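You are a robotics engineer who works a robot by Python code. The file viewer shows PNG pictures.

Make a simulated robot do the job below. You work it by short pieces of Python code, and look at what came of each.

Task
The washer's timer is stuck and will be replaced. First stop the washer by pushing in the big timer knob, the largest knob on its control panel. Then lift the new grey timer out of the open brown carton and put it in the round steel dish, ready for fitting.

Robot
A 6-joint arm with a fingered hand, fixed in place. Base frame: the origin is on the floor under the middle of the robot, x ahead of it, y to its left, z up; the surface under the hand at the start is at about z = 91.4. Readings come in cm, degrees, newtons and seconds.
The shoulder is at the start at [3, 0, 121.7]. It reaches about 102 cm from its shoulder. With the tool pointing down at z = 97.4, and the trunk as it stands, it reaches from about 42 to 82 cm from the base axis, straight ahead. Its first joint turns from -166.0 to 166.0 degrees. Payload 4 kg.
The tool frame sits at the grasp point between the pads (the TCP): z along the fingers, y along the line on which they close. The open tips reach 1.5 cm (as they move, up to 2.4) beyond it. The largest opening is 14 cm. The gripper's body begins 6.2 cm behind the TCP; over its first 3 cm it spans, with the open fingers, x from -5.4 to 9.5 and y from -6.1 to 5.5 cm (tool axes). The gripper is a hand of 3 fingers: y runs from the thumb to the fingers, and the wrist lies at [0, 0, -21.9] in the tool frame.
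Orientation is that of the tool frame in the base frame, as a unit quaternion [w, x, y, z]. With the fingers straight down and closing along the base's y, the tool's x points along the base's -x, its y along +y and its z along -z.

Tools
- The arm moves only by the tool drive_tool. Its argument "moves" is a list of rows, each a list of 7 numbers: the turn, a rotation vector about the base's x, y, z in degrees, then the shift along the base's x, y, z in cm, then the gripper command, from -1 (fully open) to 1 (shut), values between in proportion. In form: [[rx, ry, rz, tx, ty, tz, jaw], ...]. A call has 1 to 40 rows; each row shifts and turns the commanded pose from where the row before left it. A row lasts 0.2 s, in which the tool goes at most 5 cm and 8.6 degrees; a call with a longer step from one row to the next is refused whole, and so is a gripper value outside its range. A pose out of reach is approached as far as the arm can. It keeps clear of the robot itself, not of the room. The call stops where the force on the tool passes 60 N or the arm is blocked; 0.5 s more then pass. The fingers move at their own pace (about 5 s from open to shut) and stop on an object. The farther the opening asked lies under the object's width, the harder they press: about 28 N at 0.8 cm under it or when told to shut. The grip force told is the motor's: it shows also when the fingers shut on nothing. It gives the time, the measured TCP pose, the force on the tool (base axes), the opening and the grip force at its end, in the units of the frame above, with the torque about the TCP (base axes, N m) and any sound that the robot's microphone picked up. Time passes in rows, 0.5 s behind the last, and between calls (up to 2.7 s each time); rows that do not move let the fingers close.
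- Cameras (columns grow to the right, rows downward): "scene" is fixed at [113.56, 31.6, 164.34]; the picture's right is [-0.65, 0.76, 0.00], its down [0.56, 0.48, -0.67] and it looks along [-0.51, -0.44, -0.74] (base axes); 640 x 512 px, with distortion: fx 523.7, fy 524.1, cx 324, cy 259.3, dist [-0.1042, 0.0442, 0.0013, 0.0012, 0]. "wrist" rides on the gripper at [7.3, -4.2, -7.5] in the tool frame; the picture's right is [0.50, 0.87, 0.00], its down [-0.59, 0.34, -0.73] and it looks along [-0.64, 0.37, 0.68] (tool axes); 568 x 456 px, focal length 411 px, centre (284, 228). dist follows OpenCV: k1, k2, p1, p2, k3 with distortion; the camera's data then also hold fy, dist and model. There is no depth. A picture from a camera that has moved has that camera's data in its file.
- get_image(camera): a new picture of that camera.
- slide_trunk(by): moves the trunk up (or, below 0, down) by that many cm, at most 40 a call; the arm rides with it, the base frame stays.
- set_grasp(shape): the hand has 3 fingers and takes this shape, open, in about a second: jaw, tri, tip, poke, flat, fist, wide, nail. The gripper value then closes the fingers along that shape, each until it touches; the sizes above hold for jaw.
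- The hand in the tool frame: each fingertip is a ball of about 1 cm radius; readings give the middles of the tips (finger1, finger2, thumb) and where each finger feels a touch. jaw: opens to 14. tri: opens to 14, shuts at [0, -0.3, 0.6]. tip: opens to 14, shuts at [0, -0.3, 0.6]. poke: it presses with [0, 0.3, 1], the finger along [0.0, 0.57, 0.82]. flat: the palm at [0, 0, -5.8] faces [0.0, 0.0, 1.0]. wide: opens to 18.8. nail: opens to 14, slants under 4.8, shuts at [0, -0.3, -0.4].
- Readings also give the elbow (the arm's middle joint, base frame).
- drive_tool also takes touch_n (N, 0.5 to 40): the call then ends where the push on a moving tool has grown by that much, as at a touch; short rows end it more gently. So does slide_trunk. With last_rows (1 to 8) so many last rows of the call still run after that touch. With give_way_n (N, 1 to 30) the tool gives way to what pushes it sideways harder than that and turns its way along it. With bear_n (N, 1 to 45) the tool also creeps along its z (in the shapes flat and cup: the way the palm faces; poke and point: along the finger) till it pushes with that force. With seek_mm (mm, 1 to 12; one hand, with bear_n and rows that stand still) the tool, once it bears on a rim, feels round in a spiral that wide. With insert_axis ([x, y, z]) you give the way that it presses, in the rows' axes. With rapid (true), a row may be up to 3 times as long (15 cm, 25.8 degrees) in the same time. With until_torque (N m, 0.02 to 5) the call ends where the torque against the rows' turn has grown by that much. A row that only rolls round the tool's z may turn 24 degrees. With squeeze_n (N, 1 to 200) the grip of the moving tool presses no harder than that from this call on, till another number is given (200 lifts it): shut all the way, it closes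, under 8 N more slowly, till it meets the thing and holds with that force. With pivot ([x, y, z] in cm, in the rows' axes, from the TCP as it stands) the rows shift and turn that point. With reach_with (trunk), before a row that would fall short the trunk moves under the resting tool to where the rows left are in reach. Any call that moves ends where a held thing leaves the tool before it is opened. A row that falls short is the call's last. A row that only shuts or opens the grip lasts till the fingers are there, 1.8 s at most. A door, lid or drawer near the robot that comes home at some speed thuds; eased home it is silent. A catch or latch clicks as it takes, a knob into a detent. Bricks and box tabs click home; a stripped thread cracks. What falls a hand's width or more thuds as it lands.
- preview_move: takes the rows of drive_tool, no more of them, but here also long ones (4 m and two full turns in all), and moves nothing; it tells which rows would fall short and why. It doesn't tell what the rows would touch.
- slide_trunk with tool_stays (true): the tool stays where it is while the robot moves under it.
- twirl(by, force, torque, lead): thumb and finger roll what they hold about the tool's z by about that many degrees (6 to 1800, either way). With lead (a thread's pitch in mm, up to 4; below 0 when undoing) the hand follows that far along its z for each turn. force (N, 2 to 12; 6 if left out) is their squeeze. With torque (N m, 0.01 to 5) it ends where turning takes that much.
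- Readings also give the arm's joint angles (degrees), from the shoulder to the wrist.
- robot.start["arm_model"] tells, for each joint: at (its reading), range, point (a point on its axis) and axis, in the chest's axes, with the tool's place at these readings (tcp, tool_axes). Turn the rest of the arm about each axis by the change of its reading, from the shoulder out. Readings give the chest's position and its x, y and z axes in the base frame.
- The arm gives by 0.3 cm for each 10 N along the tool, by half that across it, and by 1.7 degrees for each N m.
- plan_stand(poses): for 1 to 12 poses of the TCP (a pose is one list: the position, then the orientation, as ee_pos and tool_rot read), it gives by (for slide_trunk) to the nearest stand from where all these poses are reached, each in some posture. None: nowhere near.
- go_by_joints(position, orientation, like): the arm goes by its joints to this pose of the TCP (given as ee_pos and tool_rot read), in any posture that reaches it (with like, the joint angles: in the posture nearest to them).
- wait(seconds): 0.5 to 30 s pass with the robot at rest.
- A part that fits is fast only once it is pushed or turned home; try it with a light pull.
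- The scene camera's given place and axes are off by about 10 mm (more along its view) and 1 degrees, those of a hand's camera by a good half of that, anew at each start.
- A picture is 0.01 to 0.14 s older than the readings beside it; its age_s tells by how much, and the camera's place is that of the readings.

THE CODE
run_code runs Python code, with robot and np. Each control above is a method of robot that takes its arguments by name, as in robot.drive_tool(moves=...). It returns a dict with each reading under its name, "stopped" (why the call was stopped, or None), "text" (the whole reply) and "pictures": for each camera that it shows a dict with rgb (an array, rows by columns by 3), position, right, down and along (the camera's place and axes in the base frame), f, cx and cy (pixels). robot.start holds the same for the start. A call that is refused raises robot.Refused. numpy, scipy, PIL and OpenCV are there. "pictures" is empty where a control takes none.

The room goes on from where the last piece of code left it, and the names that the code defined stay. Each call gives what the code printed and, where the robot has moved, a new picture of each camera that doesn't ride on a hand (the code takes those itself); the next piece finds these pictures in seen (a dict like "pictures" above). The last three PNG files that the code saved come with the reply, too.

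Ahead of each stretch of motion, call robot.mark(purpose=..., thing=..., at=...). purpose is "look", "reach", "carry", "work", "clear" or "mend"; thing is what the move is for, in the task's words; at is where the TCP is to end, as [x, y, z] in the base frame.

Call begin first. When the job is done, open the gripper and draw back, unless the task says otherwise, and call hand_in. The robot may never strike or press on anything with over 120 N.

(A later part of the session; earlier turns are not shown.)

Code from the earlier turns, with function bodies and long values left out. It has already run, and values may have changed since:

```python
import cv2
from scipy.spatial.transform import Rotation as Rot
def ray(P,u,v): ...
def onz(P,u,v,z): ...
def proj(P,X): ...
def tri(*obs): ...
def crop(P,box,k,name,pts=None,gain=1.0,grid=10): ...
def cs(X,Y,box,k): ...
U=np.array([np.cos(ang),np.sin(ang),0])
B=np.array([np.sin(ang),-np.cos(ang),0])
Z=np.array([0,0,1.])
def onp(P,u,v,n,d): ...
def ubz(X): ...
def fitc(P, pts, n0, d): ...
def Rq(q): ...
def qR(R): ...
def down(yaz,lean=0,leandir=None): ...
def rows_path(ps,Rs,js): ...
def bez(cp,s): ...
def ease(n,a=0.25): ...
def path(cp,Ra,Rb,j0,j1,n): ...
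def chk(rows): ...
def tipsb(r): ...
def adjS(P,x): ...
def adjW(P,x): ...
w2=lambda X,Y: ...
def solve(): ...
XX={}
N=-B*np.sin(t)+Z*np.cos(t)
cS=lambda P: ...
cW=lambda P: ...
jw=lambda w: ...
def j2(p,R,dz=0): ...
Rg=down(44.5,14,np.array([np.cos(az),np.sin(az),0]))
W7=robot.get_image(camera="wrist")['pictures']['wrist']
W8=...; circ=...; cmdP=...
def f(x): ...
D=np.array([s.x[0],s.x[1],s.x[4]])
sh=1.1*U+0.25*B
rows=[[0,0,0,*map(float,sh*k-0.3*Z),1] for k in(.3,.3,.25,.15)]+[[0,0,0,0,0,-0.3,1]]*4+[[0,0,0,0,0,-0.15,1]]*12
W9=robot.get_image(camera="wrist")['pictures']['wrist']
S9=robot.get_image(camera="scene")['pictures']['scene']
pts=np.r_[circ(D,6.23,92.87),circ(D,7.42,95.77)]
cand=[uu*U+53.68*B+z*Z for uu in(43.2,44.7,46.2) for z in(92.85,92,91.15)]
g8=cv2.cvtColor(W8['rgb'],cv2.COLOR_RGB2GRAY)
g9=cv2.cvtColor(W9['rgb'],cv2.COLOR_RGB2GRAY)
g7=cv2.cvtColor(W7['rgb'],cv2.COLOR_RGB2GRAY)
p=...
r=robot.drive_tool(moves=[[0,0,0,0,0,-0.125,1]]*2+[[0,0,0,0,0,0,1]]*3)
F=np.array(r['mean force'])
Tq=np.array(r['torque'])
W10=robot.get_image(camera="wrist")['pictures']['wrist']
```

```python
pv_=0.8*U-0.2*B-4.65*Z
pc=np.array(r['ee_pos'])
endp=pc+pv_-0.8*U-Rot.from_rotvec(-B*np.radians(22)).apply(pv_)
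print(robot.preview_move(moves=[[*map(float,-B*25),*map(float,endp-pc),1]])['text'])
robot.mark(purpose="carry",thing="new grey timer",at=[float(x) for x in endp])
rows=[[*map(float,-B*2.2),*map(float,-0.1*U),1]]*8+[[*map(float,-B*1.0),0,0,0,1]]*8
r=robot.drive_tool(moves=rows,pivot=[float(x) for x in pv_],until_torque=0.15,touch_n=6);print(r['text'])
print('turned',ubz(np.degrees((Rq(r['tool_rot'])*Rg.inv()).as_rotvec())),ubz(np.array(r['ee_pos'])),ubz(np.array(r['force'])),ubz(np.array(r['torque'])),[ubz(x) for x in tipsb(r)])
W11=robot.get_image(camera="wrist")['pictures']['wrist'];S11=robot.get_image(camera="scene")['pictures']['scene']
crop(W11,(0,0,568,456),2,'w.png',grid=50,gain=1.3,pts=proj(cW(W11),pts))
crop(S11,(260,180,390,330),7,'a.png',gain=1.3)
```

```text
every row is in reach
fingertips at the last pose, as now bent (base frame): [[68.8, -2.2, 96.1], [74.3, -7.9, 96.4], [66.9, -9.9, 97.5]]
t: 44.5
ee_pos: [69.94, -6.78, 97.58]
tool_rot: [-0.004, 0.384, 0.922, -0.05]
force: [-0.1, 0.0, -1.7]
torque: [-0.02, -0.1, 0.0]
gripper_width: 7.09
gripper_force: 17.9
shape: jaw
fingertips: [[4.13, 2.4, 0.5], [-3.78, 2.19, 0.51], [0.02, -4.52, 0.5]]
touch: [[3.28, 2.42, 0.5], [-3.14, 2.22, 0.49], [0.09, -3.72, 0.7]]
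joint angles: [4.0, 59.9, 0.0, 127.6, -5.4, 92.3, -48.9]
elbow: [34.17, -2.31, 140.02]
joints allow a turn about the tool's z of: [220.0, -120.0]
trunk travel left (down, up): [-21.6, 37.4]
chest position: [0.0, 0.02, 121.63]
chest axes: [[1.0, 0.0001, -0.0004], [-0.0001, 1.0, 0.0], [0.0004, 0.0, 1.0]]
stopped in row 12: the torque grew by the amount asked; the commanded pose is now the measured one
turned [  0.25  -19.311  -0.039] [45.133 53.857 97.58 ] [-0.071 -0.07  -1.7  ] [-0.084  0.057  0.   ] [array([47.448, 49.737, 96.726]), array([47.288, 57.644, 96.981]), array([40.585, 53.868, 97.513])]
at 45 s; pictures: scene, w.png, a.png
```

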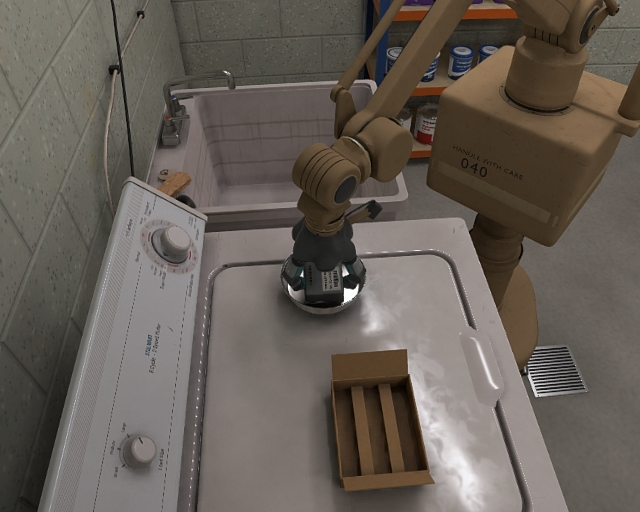

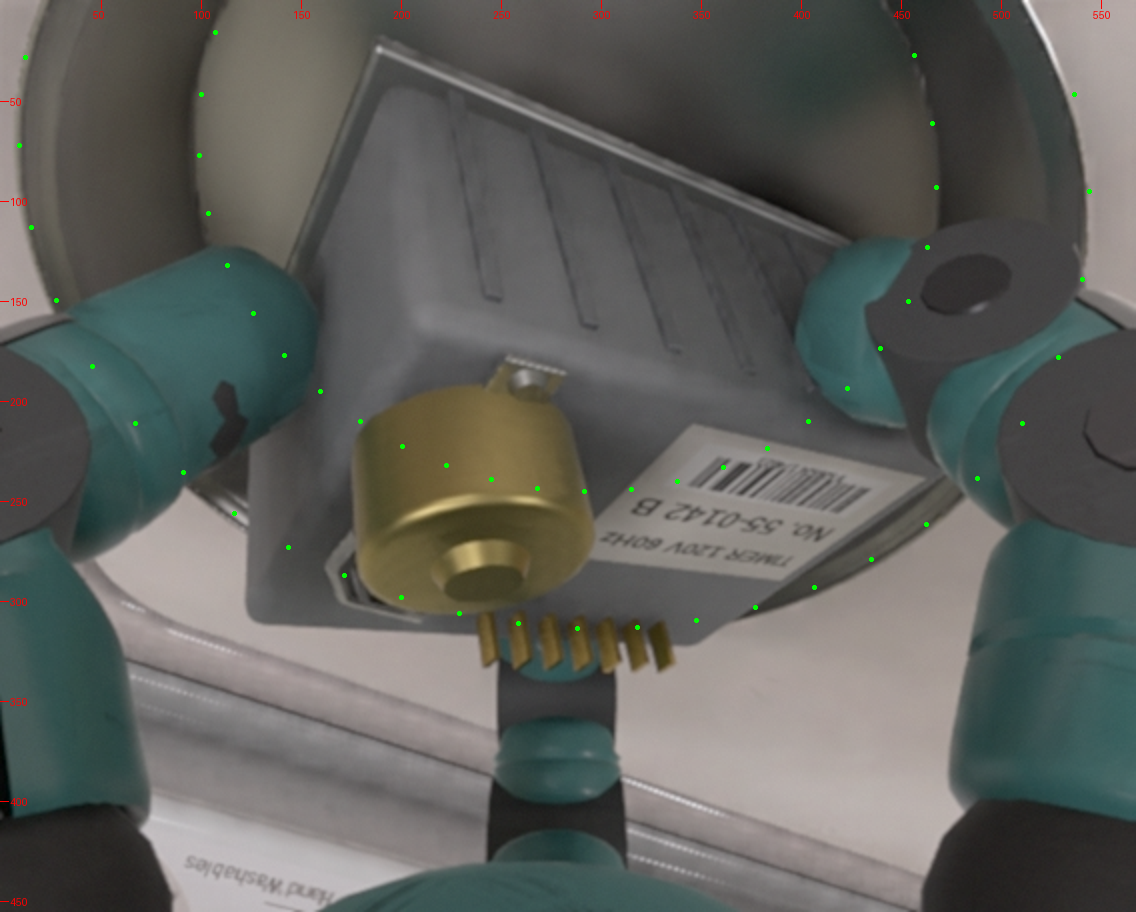

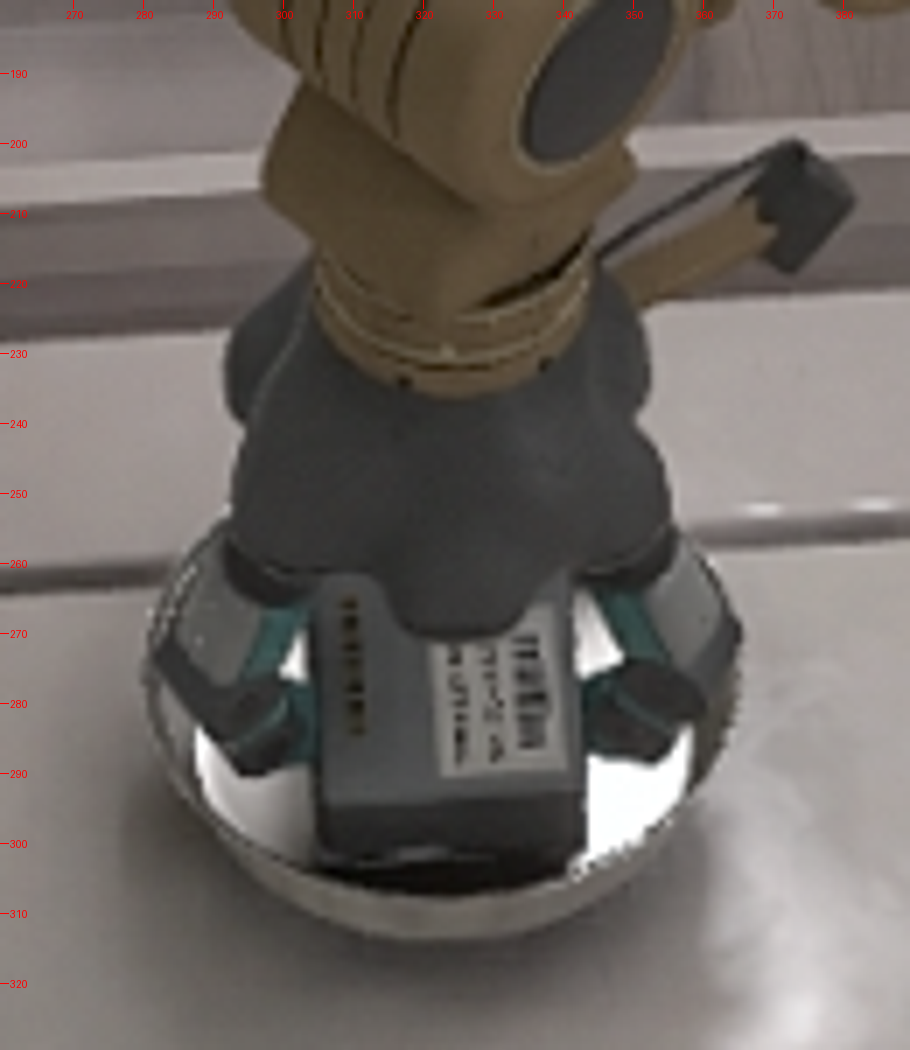

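```python
pc=np.array(r['ee_pos']);Rc=Rq(r['tool_rot']);up=pc+17*Z-3*U
robot.mark(purpose="clear",thing="new grey timer",at=[float(x) for x in up])
r=robot.drive_tool(moves=[[0,0,0,0,0,0,jw(9.2)]]*2);print(r['text'])
W12=robot.get_image(camera="wrist")['pictures']['wrist']
crop(W12,(0,0,568,456),2,'b.png',grid=50,gain=1.3)
if r['gripper_width']>8.6 and 'touch' not in r:
    s_=ease(12);cp=[pc,pc+6*Z,pc+12*Z,up];ps=[bez(cp,t) for t in s_]
    rows=rows_path(ps,[Rc]*13,[jw(9.2) if p[2]-pc[2]<3 else -1 for p in ps]);chk(rows)
    r=robot.drive_tool(moves=rows);print(r['text'])
W13=robot.get_image(camera="wrist")['pictures']['wrist'];S13=robot.get_image(camera="scene")['pictures']['scene']
crop(S13,(260,200,390,330),7,'a.png',gain=1.3)
crop(S13,(110,170,230,300),8,'c.png',pts=proj(cS(S13),[XX['knob']-N*d for d in(0,.5,1,1.5)]))
```

```text
t: 46.7
ee_pos: [69.93, -6.66, 97.46]
tool_rot: [-0.004, 0.385, 0.921, -0.052]
force: [-0.4, -0.2, 0.3]
mean force: [-0.16, -0.09, 0.09]
torque: [0.01, -0.01, 0.03]
gripper_width: 9.16
gripper_force: 0.1
shape: jaw
fingertips: [[4.88, 2.77, 0.52], [-4.91, 2.78, 0.59], [0.06, -5.62, 0.56]]
joint angles: [4.0, 60.0, 0.0, 127.7, -5.5, 92.4, -48.8]
elbow: [34.51, -2.2, 139.69]
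joints allow a turn about the tool's z of: [220.0, -120.0]
trunk travel left (down, up): [-21.6, 37.4]
chest position: [0.0, 0.03, 121.64]
chest axes: [[1.0, 0.0, -0.0004], [0.0, 1.0, -0.0001], [0.0004, 0.0001, 1.0]]
rows 12 max turn 0.0 max shift 1.9838367692859198
t: 49.4
ee_pos: [67.72, -8.81, 114.43]
tool_rot: [-0.005, 0.384, 0.922, -0.052]
force: [-0.5, -1.4, -0.5]
torque: [-0.04, 0.0, -0.02]
gripper_width: 13.99
gripper_force: 0.0
shape: jaw
fingertips: [[7.1, 3.96, 0.66], [-7.0, 4.05, 0.64], [0.01, -7.99, 0.65]]
joint angles: [5.9, 42.8, 0.0, 111.0, -5.5, 92.2, -50.8]
elbow: [27.66, -2.57, 148.55]
joints allow a turn about the tool's z of: [220.0, -120.0]
trunk travel left (down, up): [-21.6, 37.4]
chest position: [-0.02, 0.02, 121.64]
chest axes: [[1.0, 0.0, -0.0002], [0.0, 1.0, 0.0], [0.0002, 0.0, 1.0]]
at 49 s; pictures: scene, b.png, a.png, c.png
```

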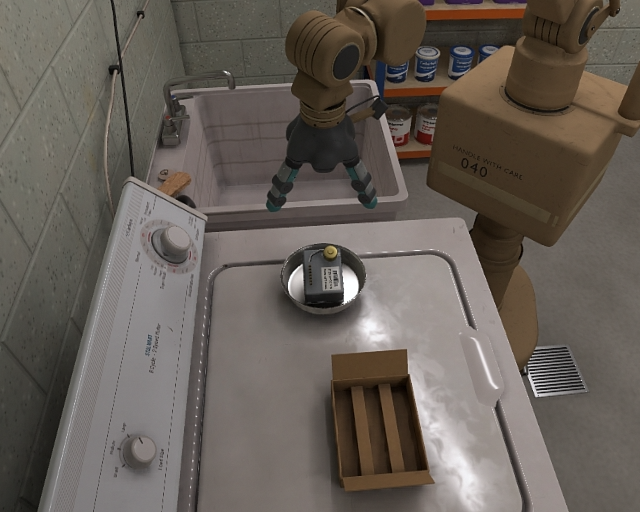

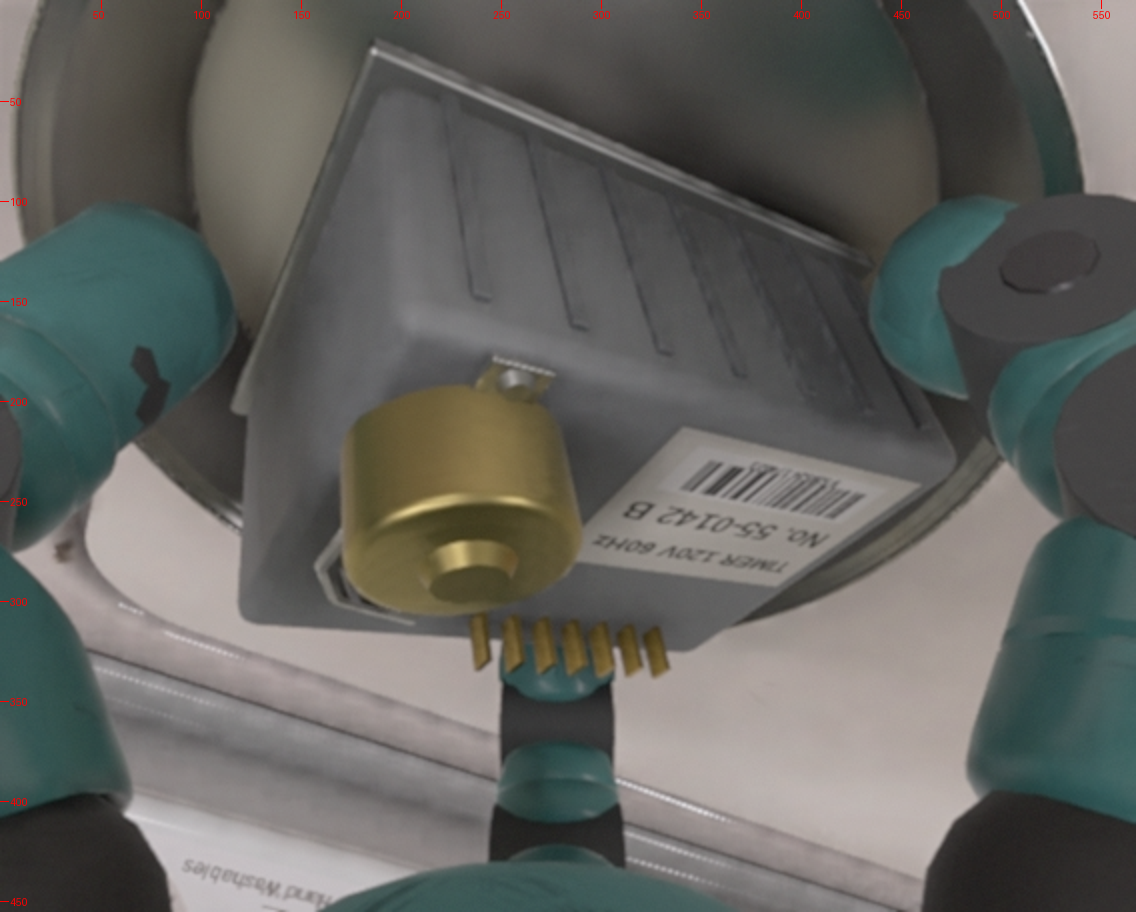

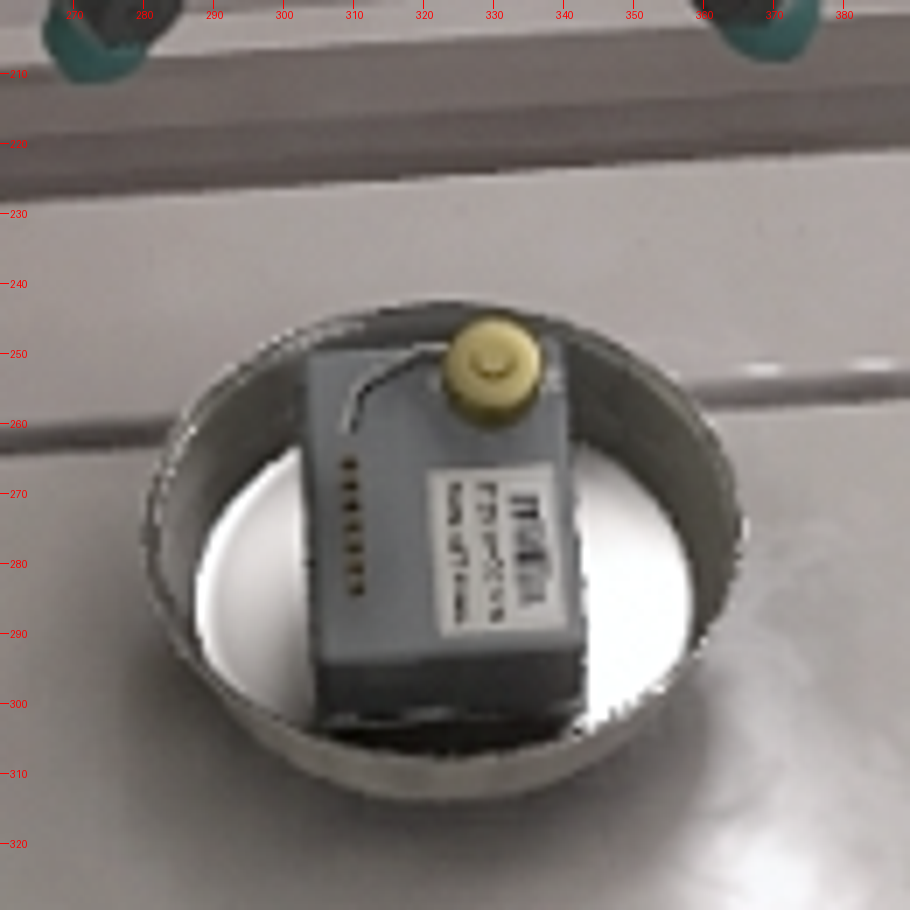

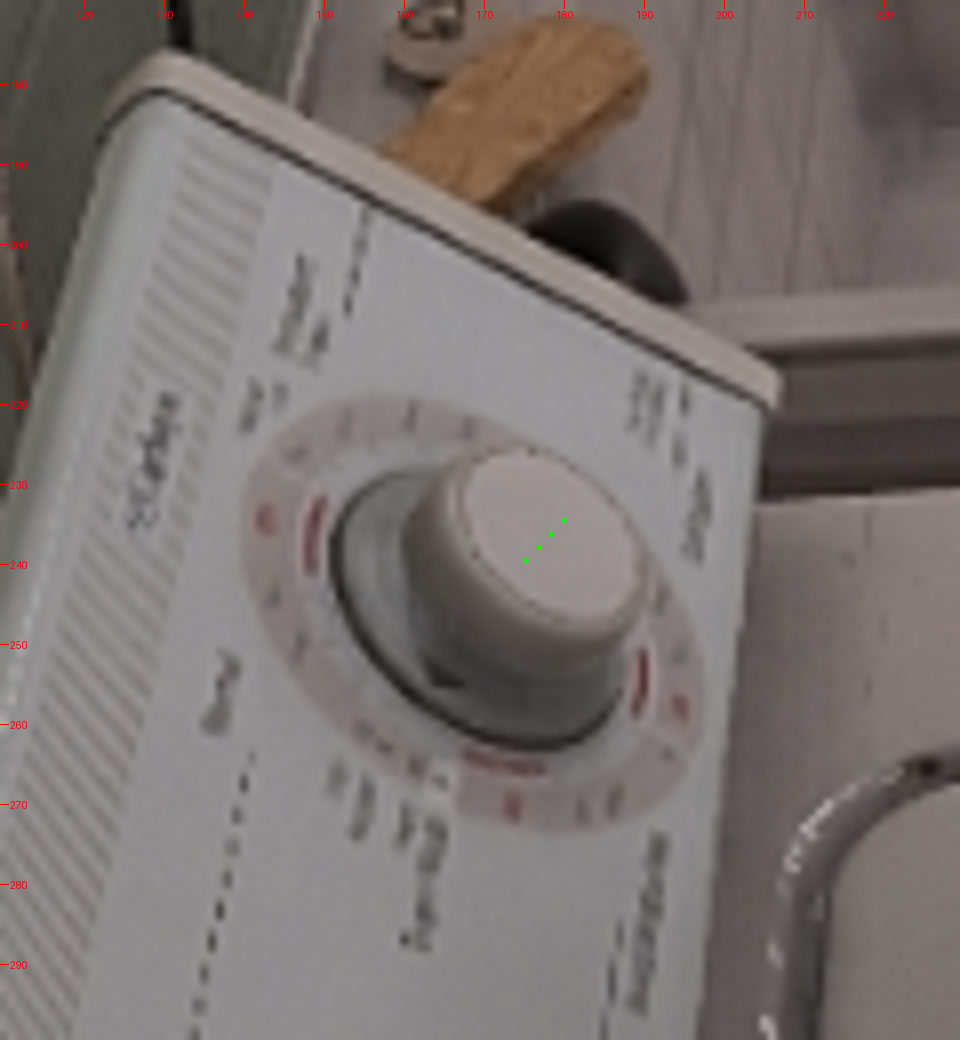

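Request:
hand_in()

```text
Handed in.
```

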